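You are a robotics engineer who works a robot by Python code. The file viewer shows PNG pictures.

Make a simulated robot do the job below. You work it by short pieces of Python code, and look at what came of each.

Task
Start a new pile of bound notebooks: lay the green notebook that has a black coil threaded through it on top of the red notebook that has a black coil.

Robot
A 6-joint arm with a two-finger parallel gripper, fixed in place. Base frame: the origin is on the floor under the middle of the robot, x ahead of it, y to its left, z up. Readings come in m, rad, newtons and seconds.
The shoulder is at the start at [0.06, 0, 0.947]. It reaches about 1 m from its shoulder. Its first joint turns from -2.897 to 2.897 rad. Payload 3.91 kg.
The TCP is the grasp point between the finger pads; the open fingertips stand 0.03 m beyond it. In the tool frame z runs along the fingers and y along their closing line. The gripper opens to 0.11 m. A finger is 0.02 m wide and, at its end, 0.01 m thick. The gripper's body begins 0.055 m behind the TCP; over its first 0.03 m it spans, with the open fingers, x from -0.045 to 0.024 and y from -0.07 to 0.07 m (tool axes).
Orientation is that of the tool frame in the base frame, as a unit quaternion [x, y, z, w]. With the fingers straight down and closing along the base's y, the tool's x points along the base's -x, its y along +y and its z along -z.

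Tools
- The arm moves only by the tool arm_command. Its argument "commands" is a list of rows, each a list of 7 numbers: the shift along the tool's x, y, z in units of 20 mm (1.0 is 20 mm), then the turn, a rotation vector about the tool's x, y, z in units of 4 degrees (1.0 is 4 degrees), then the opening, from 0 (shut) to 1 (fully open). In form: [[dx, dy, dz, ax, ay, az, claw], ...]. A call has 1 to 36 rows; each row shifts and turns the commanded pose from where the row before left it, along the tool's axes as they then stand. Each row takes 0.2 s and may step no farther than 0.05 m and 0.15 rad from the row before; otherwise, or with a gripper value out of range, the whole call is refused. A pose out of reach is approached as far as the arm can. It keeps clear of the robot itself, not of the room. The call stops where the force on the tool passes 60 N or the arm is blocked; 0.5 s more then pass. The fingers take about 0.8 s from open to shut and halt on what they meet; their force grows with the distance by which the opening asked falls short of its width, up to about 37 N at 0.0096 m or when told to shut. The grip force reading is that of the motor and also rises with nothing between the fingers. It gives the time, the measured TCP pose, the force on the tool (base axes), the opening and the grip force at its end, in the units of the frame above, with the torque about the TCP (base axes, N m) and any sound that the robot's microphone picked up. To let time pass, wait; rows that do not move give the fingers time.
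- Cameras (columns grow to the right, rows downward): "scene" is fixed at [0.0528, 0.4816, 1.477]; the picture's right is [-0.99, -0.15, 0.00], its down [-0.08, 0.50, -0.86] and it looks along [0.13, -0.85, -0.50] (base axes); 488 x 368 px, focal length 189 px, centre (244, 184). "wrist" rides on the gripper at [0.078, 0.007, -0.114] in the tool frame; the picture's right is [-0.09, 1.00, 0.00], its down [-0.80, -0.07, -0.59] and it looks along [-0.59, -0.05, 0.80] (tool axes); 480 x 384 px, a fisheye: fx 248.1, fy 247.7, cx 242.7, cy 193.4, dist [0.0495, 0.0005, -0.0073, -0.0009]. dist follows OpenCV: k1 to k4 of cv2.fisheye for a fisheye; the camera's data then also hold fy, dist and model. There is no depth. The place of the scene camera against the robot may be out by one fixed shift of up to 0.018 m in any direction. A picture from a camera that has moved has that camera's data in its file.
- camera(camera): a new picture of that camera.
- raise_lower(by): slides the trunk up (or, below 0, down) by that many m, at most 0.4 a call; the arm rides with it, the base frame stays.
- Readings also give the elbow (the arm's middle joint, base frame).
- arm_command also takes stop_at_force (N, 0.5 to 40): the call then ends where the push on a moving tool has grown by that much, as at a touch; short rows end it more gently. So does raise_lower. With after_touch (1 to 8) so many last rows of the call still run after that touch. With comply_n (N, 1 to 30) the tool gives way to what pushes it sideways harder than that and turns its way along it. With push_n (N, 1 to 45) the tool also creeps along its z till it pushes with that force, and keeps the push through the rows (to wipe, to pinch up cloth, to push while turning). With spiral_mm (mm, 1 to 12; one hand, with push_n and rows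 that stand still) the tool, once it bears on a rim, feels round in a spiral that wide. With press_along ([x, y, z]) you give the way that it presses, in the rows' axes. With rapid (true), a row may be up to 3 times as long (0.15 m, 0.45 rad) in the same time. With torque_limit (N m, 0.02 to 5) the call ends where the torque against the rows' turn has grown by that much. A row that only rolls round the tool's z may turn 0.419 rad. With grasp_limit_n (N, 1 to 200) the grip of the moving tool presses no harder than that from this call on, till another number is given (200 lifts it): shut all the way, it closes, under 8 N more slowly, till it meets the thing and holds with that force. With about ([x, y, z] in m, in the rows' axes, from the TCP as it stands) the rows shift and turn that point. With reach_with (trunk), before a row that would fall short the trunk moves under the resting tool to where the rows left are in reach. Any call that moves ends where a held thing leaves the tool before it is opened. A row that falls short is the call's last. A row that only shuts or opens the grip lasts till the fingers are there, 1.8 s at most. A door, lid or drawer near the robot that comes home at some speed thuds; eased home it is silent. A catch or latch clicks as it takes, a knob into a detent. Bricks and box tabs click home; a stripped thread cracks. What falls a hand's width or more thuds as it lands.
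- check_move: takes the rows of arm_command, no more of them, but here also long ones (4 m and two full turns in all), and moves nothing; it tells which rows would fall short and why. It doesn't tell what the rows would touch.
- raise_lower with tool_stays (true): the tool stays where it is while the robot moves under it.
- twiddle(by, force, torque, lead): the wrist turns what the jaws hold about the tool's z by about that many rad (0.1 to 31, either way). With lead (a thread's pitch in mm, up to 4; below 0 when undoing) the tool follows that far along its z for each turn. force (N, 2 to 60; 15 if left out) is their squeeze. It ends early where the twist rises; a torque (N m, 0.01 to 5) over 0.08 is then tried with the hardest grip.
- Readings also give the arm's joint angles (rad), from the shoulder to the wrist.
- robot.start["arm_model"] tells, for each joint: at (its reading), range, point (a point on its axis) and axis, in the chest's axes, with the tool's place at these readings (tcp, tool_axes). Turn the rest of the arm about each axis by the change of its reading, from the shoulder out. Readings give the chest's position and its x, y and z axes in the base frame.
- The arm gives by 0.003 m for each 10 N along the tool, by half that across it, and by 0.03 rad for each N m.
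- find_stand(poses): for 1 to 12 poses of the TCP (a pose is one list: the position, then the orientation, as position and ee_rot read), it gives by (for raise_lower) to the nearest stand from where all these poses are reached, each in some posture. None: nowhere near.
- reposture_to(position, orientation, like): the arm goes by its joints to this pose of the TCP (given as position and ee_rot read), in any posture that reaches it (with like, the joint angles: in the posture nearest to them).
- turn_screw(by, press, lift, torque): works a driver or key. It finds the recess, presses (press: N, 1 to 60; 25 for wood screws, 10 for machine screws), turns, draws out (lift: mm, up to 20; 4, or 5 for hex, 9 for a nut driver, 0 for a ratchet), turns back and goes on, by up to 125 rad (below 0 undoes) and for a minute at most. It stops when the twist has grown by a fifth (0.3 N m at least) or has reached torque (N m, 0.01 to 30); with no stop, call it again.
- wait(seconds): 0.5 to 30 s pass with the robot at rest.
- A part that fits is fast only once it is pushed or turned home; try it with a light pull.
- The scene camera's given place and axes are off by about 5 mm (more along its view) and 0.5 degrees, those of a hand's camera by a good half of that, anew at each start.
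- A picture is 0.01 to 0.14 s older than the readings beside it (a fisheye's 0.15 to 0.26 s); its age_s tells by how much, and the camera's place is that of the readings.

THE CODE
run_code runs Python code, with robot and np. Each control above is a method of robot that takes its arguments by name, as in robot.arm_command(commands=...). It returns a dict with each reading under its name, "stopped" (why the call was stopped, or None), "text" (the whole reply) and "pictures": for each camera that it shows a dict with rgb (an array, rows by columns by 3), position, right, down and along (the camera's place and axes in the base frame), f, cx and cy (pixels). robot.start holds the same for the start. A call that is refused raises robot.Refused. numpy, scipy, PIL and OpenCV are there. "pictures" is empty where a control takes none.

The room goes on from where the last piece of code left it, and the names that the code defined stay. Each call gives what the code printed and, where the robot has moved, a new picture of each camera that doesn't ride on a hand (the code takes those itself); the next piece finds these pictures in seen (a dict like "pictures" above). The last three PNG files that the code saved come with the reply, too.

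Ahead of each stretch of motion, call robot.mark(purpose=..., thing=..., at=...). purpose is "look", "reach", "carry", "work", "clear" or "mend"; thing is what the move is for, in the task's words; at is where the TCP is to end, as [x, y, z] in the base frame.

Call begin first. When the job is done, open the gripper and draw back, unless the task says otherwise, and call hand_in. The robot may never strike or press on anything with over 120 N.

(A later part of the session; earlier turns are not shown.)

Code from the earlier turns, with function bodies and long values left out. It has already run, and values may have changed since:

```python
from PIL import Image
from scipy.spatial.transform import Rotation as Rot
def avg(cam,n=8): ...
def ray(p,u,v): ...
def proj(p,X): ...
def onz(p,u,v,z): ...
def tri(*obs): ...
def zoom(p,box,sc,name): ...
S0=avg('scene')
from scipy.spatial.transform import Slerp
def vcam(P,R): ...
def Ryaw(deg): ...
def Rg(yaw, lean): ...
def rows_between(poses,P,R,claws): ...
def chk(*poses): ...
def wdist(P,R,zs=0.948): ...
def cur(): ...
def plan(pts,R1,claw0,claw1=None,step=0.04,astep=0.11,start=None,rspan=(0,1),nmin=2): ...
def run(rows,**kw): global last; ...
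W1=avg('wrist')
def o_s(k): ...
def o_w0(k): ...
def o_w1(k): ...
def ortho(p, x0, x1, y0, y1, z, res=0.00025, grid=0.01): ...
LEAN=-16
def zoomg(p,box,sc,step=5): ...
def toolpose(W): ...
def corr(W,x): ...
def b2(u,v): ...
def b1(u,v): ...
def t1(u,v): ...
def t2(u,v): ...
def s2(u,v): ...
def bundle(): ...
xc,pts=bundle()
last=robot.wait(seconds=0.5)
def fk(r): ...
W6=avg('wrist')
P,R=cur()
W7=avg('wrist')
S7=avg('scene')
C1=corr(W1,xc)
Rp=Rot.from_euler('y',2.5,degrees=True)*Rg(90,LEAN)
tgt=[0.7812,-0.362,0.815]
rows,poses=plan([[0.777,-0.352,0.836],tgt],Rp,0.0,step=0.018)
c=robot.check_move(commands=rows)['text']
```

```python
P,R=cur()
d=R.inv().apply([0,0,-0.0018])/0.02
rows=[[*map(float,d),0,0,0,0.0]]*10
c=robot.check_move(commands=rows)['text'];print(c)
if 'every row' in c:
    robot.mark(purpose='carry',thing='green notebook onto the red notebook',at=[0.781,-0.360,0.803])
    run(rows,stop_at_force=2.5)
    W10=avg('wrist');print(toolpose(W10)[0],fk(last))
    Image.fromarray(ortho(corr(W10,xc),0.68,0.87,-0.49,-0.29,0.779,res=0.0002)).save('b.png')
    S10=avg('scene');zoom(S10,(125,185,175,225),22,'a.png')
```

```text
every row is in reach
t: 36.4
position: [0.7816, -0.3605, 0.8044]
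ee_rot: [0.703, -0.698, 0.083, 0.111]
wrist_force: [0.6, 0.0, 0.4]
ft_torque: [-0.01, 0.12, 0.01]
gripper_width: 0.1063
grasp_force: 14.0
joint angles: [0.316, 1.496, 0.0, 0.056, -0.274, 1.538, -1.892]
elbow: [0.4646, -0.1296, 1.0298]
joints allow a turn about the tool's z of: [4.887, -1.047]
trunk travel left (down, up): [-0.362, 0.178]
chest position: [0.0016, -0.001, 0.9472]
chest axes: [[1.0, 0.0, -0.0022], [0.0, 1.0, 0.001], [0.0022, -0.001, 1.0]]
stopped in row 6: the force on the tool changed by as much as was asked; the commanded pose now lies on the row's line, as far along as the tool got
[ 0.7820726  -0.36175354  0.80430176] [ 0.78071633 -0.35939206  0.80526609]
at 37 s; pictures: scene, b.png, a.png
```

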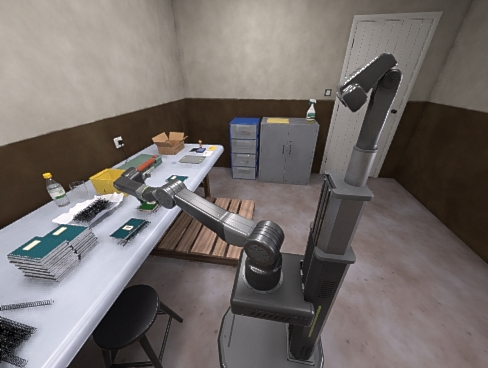

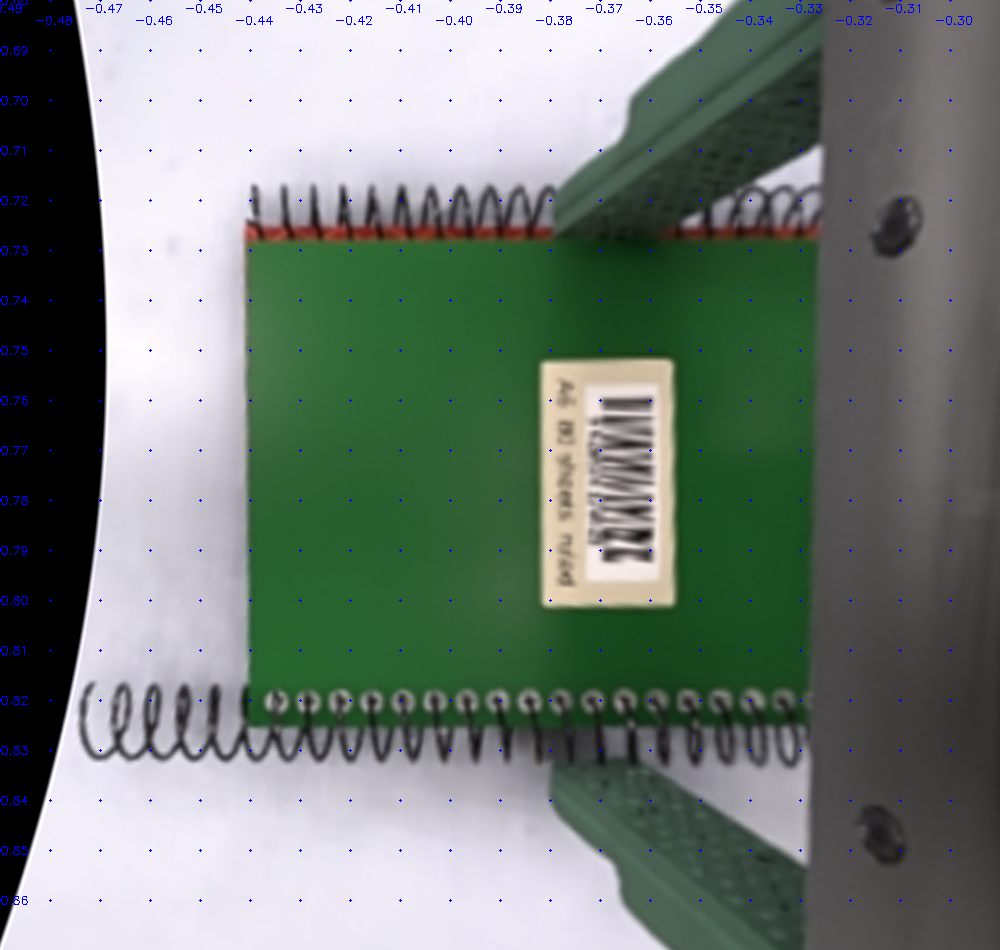

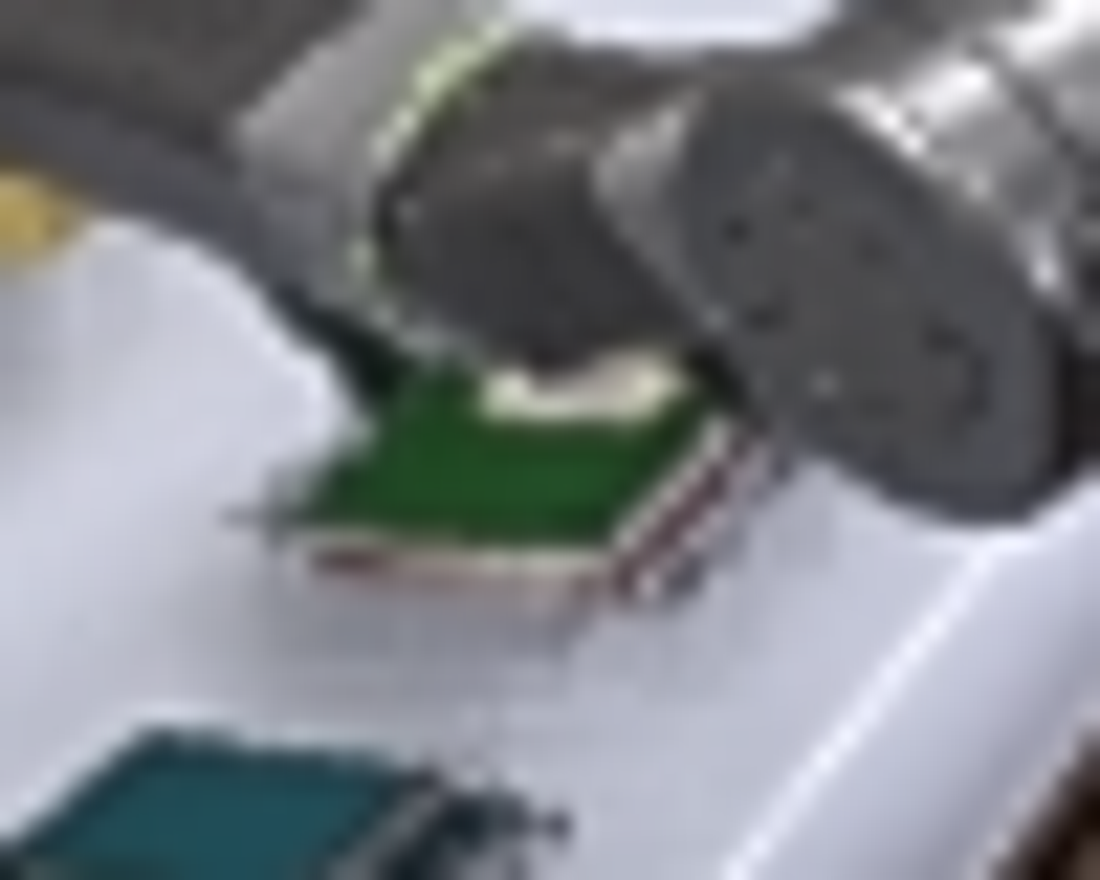

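```python
robot.mark(purpose='clear',thing='green notebook on the red notebook',at=[0.7816,-0.3605,0.8044])
run([[0,0,0,0,0,0,1.0],[0,0,0,0,0,0,1.0]])
W11=avg('wrist');print(toolpose(W11)[0],fk(last))
Image.fromarray(ortho(corr(W11,xc),0.68,0.87,-0.49,-0.29,0.774,res=0.0002)).save('b.png')
S11=avg('scene');zoom(S11,(125,185,175,225),22,'a.png')
```

```text
t: 37.9
position: [0.7816, -0.3606, 0.8043]
ee_rot: [0.703, -0.697, 0.081, 0.111]
wrist_force: [0.4, 0.1, -0.2]
mean force: [0.03, 0.26, 0.8]
ft_torque: [0.01, 0.0, -0.01]
gripper_width: 0.1101
grasp_force: 0.0
joint angles: [0.316, 1.501, 0.0, 0.044, -0.274, 1.548, -1.894]
elbow: [0.4629, -0.1343, 1.0284]
joints allow a turn about the tool's z of: [4.887, -1.047]
trunk travel left (down, up): [-0.362, 0.178]
chest position: [0.0016, -0.001, 0.9472]
chest axes: [[1.0, 0.0, -0.0022], [0.0, 1.0, 0.001], [0.0022, -0.001, 1.0]]
[ 0.78185204 -0.36077371  0.80499281] [ 0.780624   -0.35937777  0.80563391]
at 38 s; pictures: scene, b.png, a.png
```

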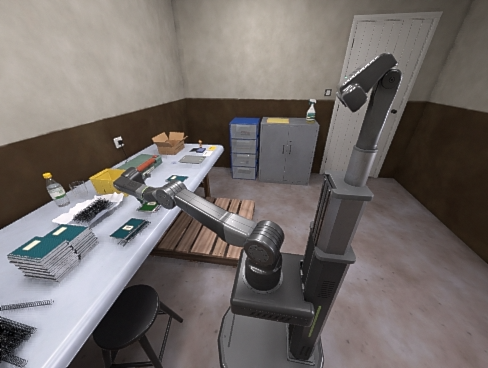

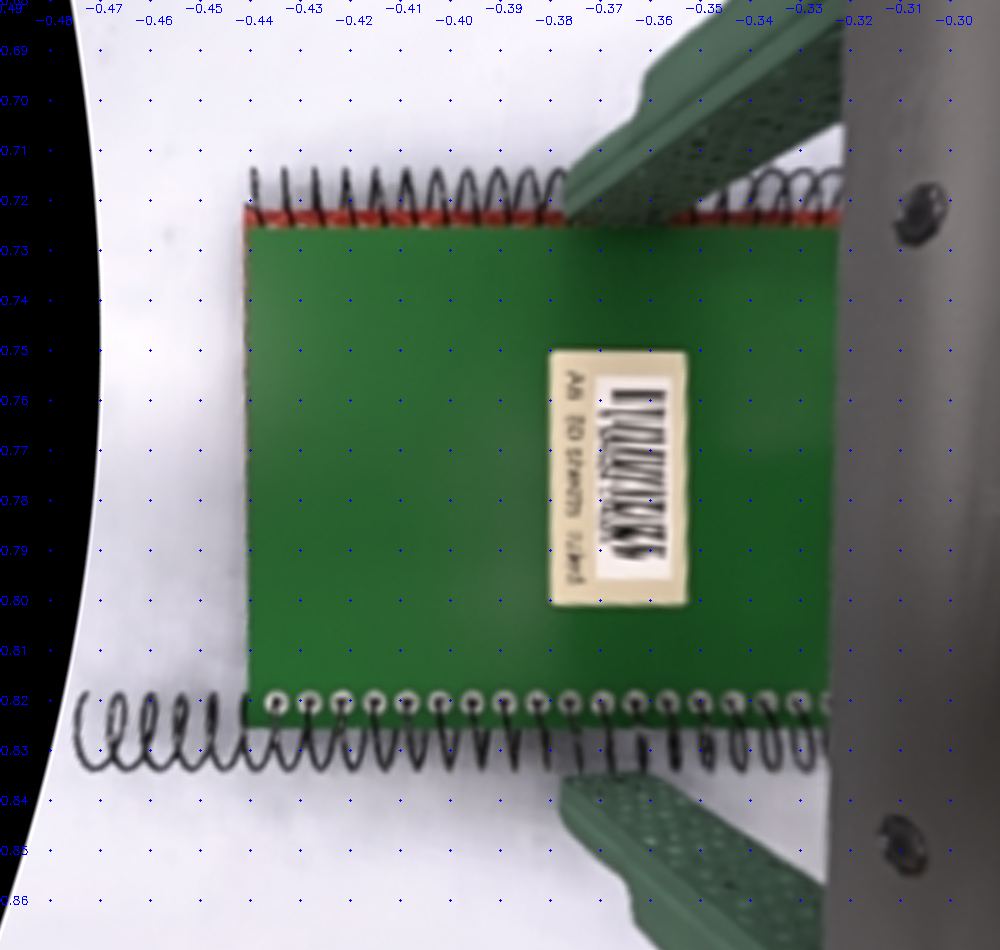

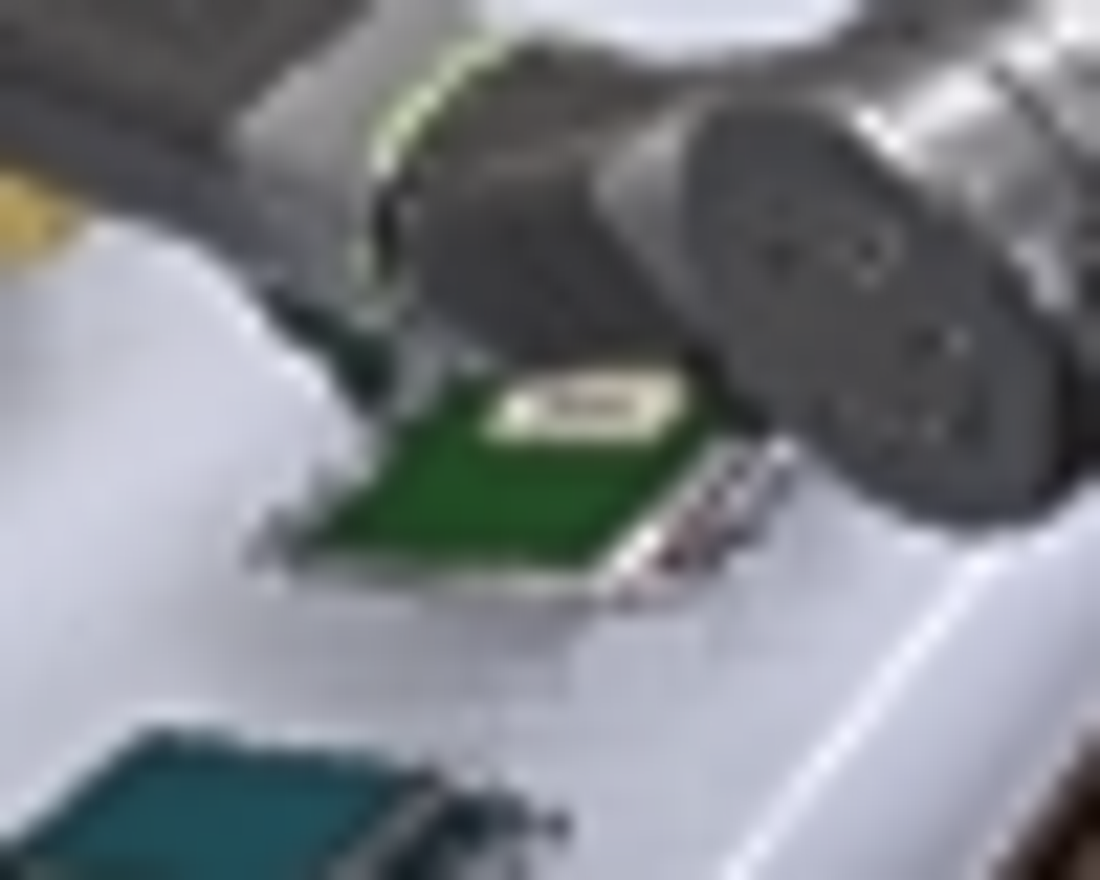

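```python
P,R=cur()
tgt=[0.66,-0.345,0.94]
Rf=Rg(90,LEAN)
sl=Slerp([0,1],Rot.concatenate([R,Rf]))
tip=P+R.apply([0,0,0.03])
first=[]
for f,dz in ((0.2,0.004),(0.55,0.012),(1.0,0.025)):
    Ri=sl(f);first.append((tip+[0,0.25*dz,dz]-Ri.apply([0,0,0.03]),Ri))
rows=rows_between(first,P,R,[1.0]*3)
r2,_=plan([first[-1][0]+[-0.015,0.004,0.035],tgt],Rf,1.0,step=0.035,start=first[-1])
rows+=r2
c=robot.check_move(commands=rows)['text'];print(len(rows),c)
if 'every row' in c:
    robot.mark(purpose='clear',thing='green notebook on the red notebook',at=tgt)
    run(rows+[[0,0,0,0,0,0,1.0]])
    W12=avg('wrist')
    zoom(W12,(0,0,480,260),3,'w.png')
    Image.fromarray(ortho(corr(W12,xc),0.68,0.87,-0.49,-0.27,0.772,res=0.0002)).save('b.png')
    S12=avg('scene')
    Image.fromarray(np.hstack([zoomg(S0,(125,185,175,225),14),zoomg(S12,(125,185,175,225),14)])).save('a.png')
```

```text
10 every row is in reach
t: 40.5
position: [0.6615, -0.3449, 0.9411]
ee_rot: [-0.7, 0.7, -0.103, -0.098]
wrist_force: [-0.5, -0.4, 0.4]
ft_torque: [-0.03, 0.01, -0.02]
gripper_width: 0.1101
grasp_force: 0.2
joint angles: [0.351, 0.929, 0.0, 0.853, -0.279, 1.264, -1.85]
elbow: [0.3572, -0.1088, 1.2434]
joints allow a turn about the tool's z of: [4.712, -1.047]
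trunk travel left (down, up): [-0.362, 0.178]
chest position: [0.0012, -0.001, 0.9472]
chest axes: [[1.0, 0.0, -0.0017], [0.0, 1.0, 0.0009], [0.0017, -0.0009, 1.0]]
at 41 s; pictures: scene, w.png, b.png, a.png
```

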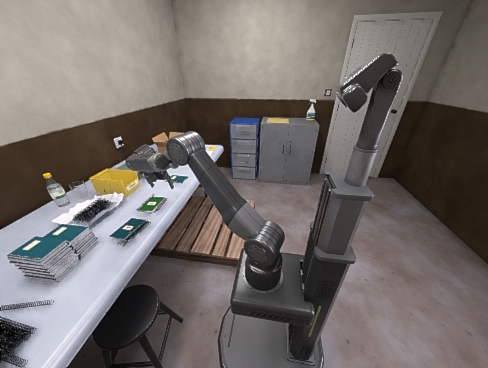

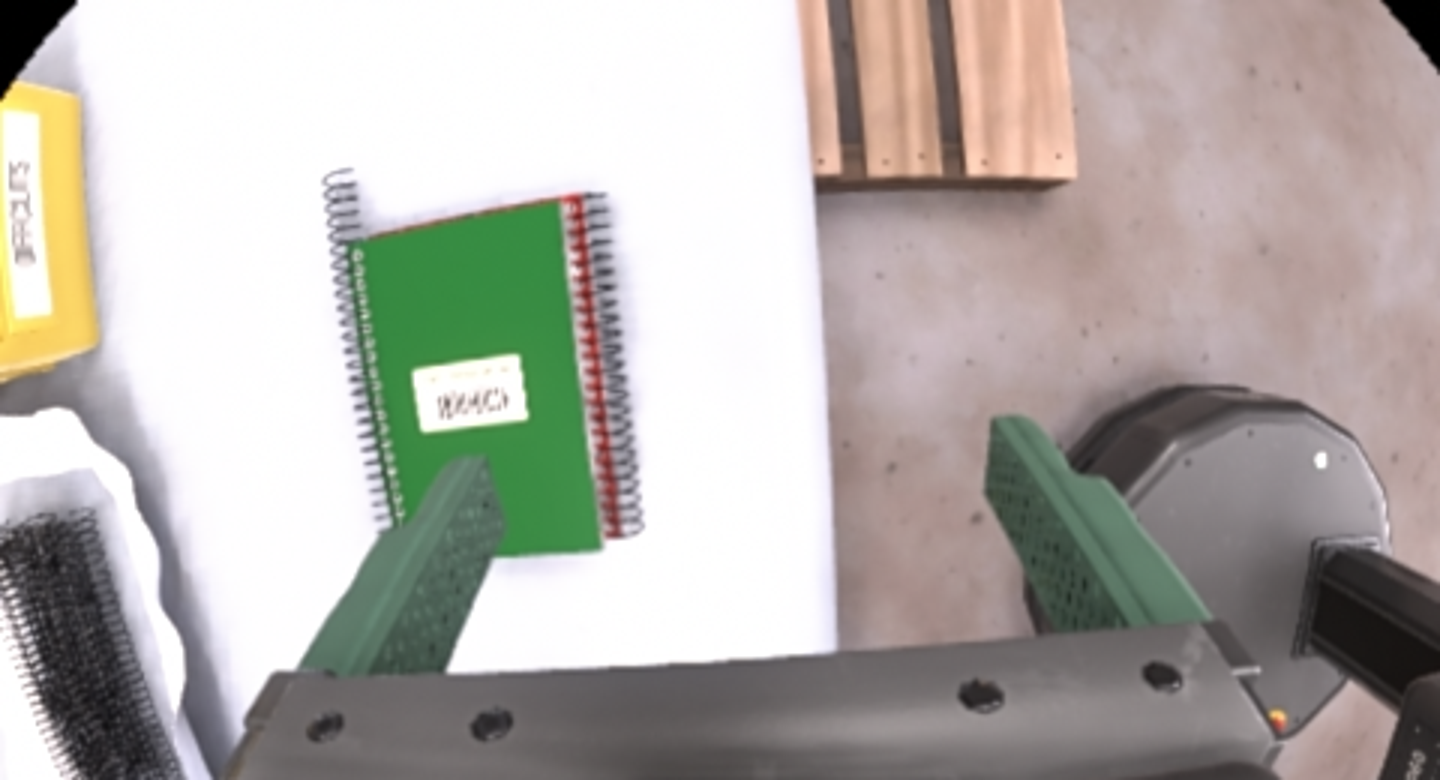

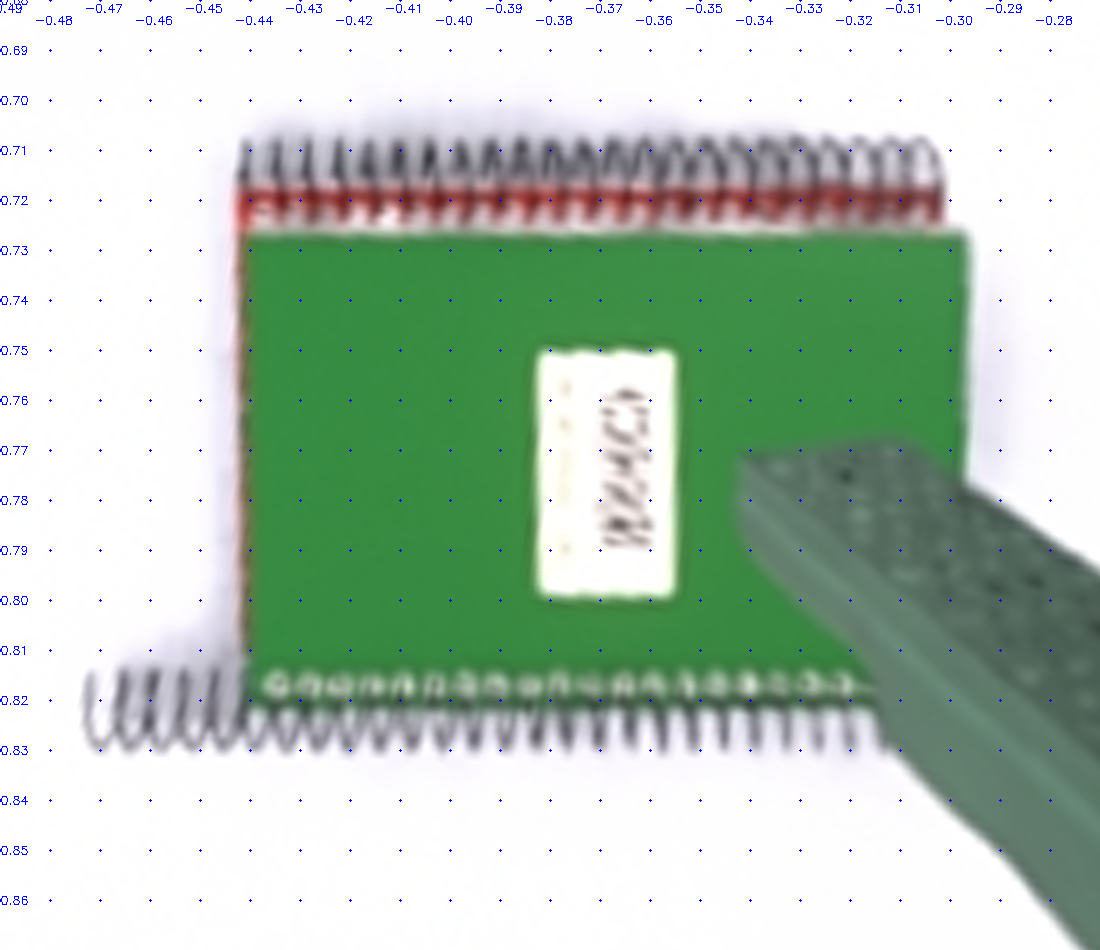

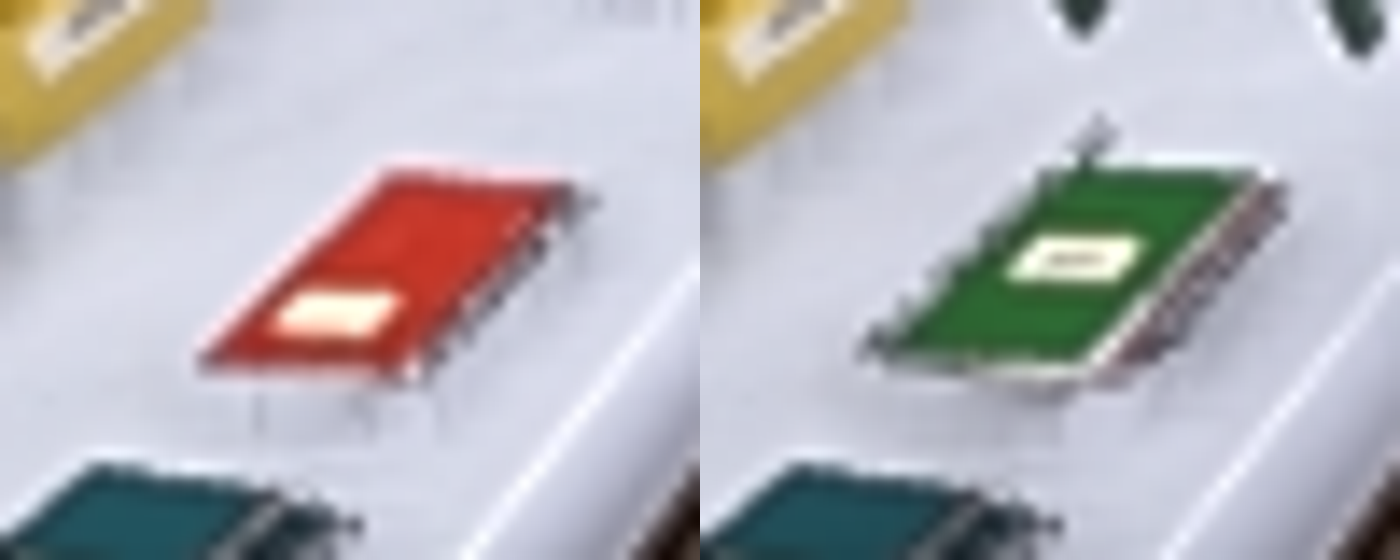

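```python
S13=avg('scene')
Image.fromarray(np.hstack([zoomg(S0,(0,120,230,368),3),zoomg(S13,(0,120,230,368),3)])).save('a.png')
```

```text
at 41 s; pictures: a.png
```

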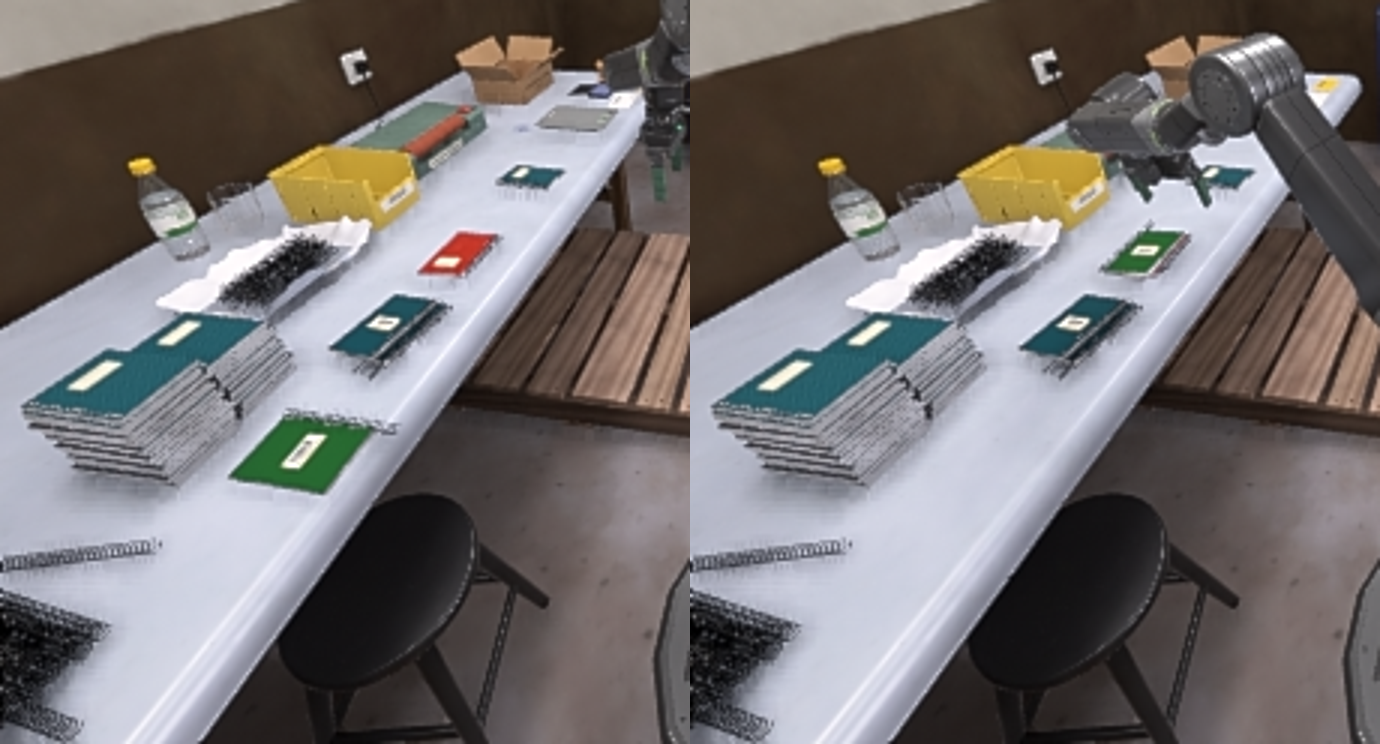

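Request:
hand_in()

```text
Handed in.
```

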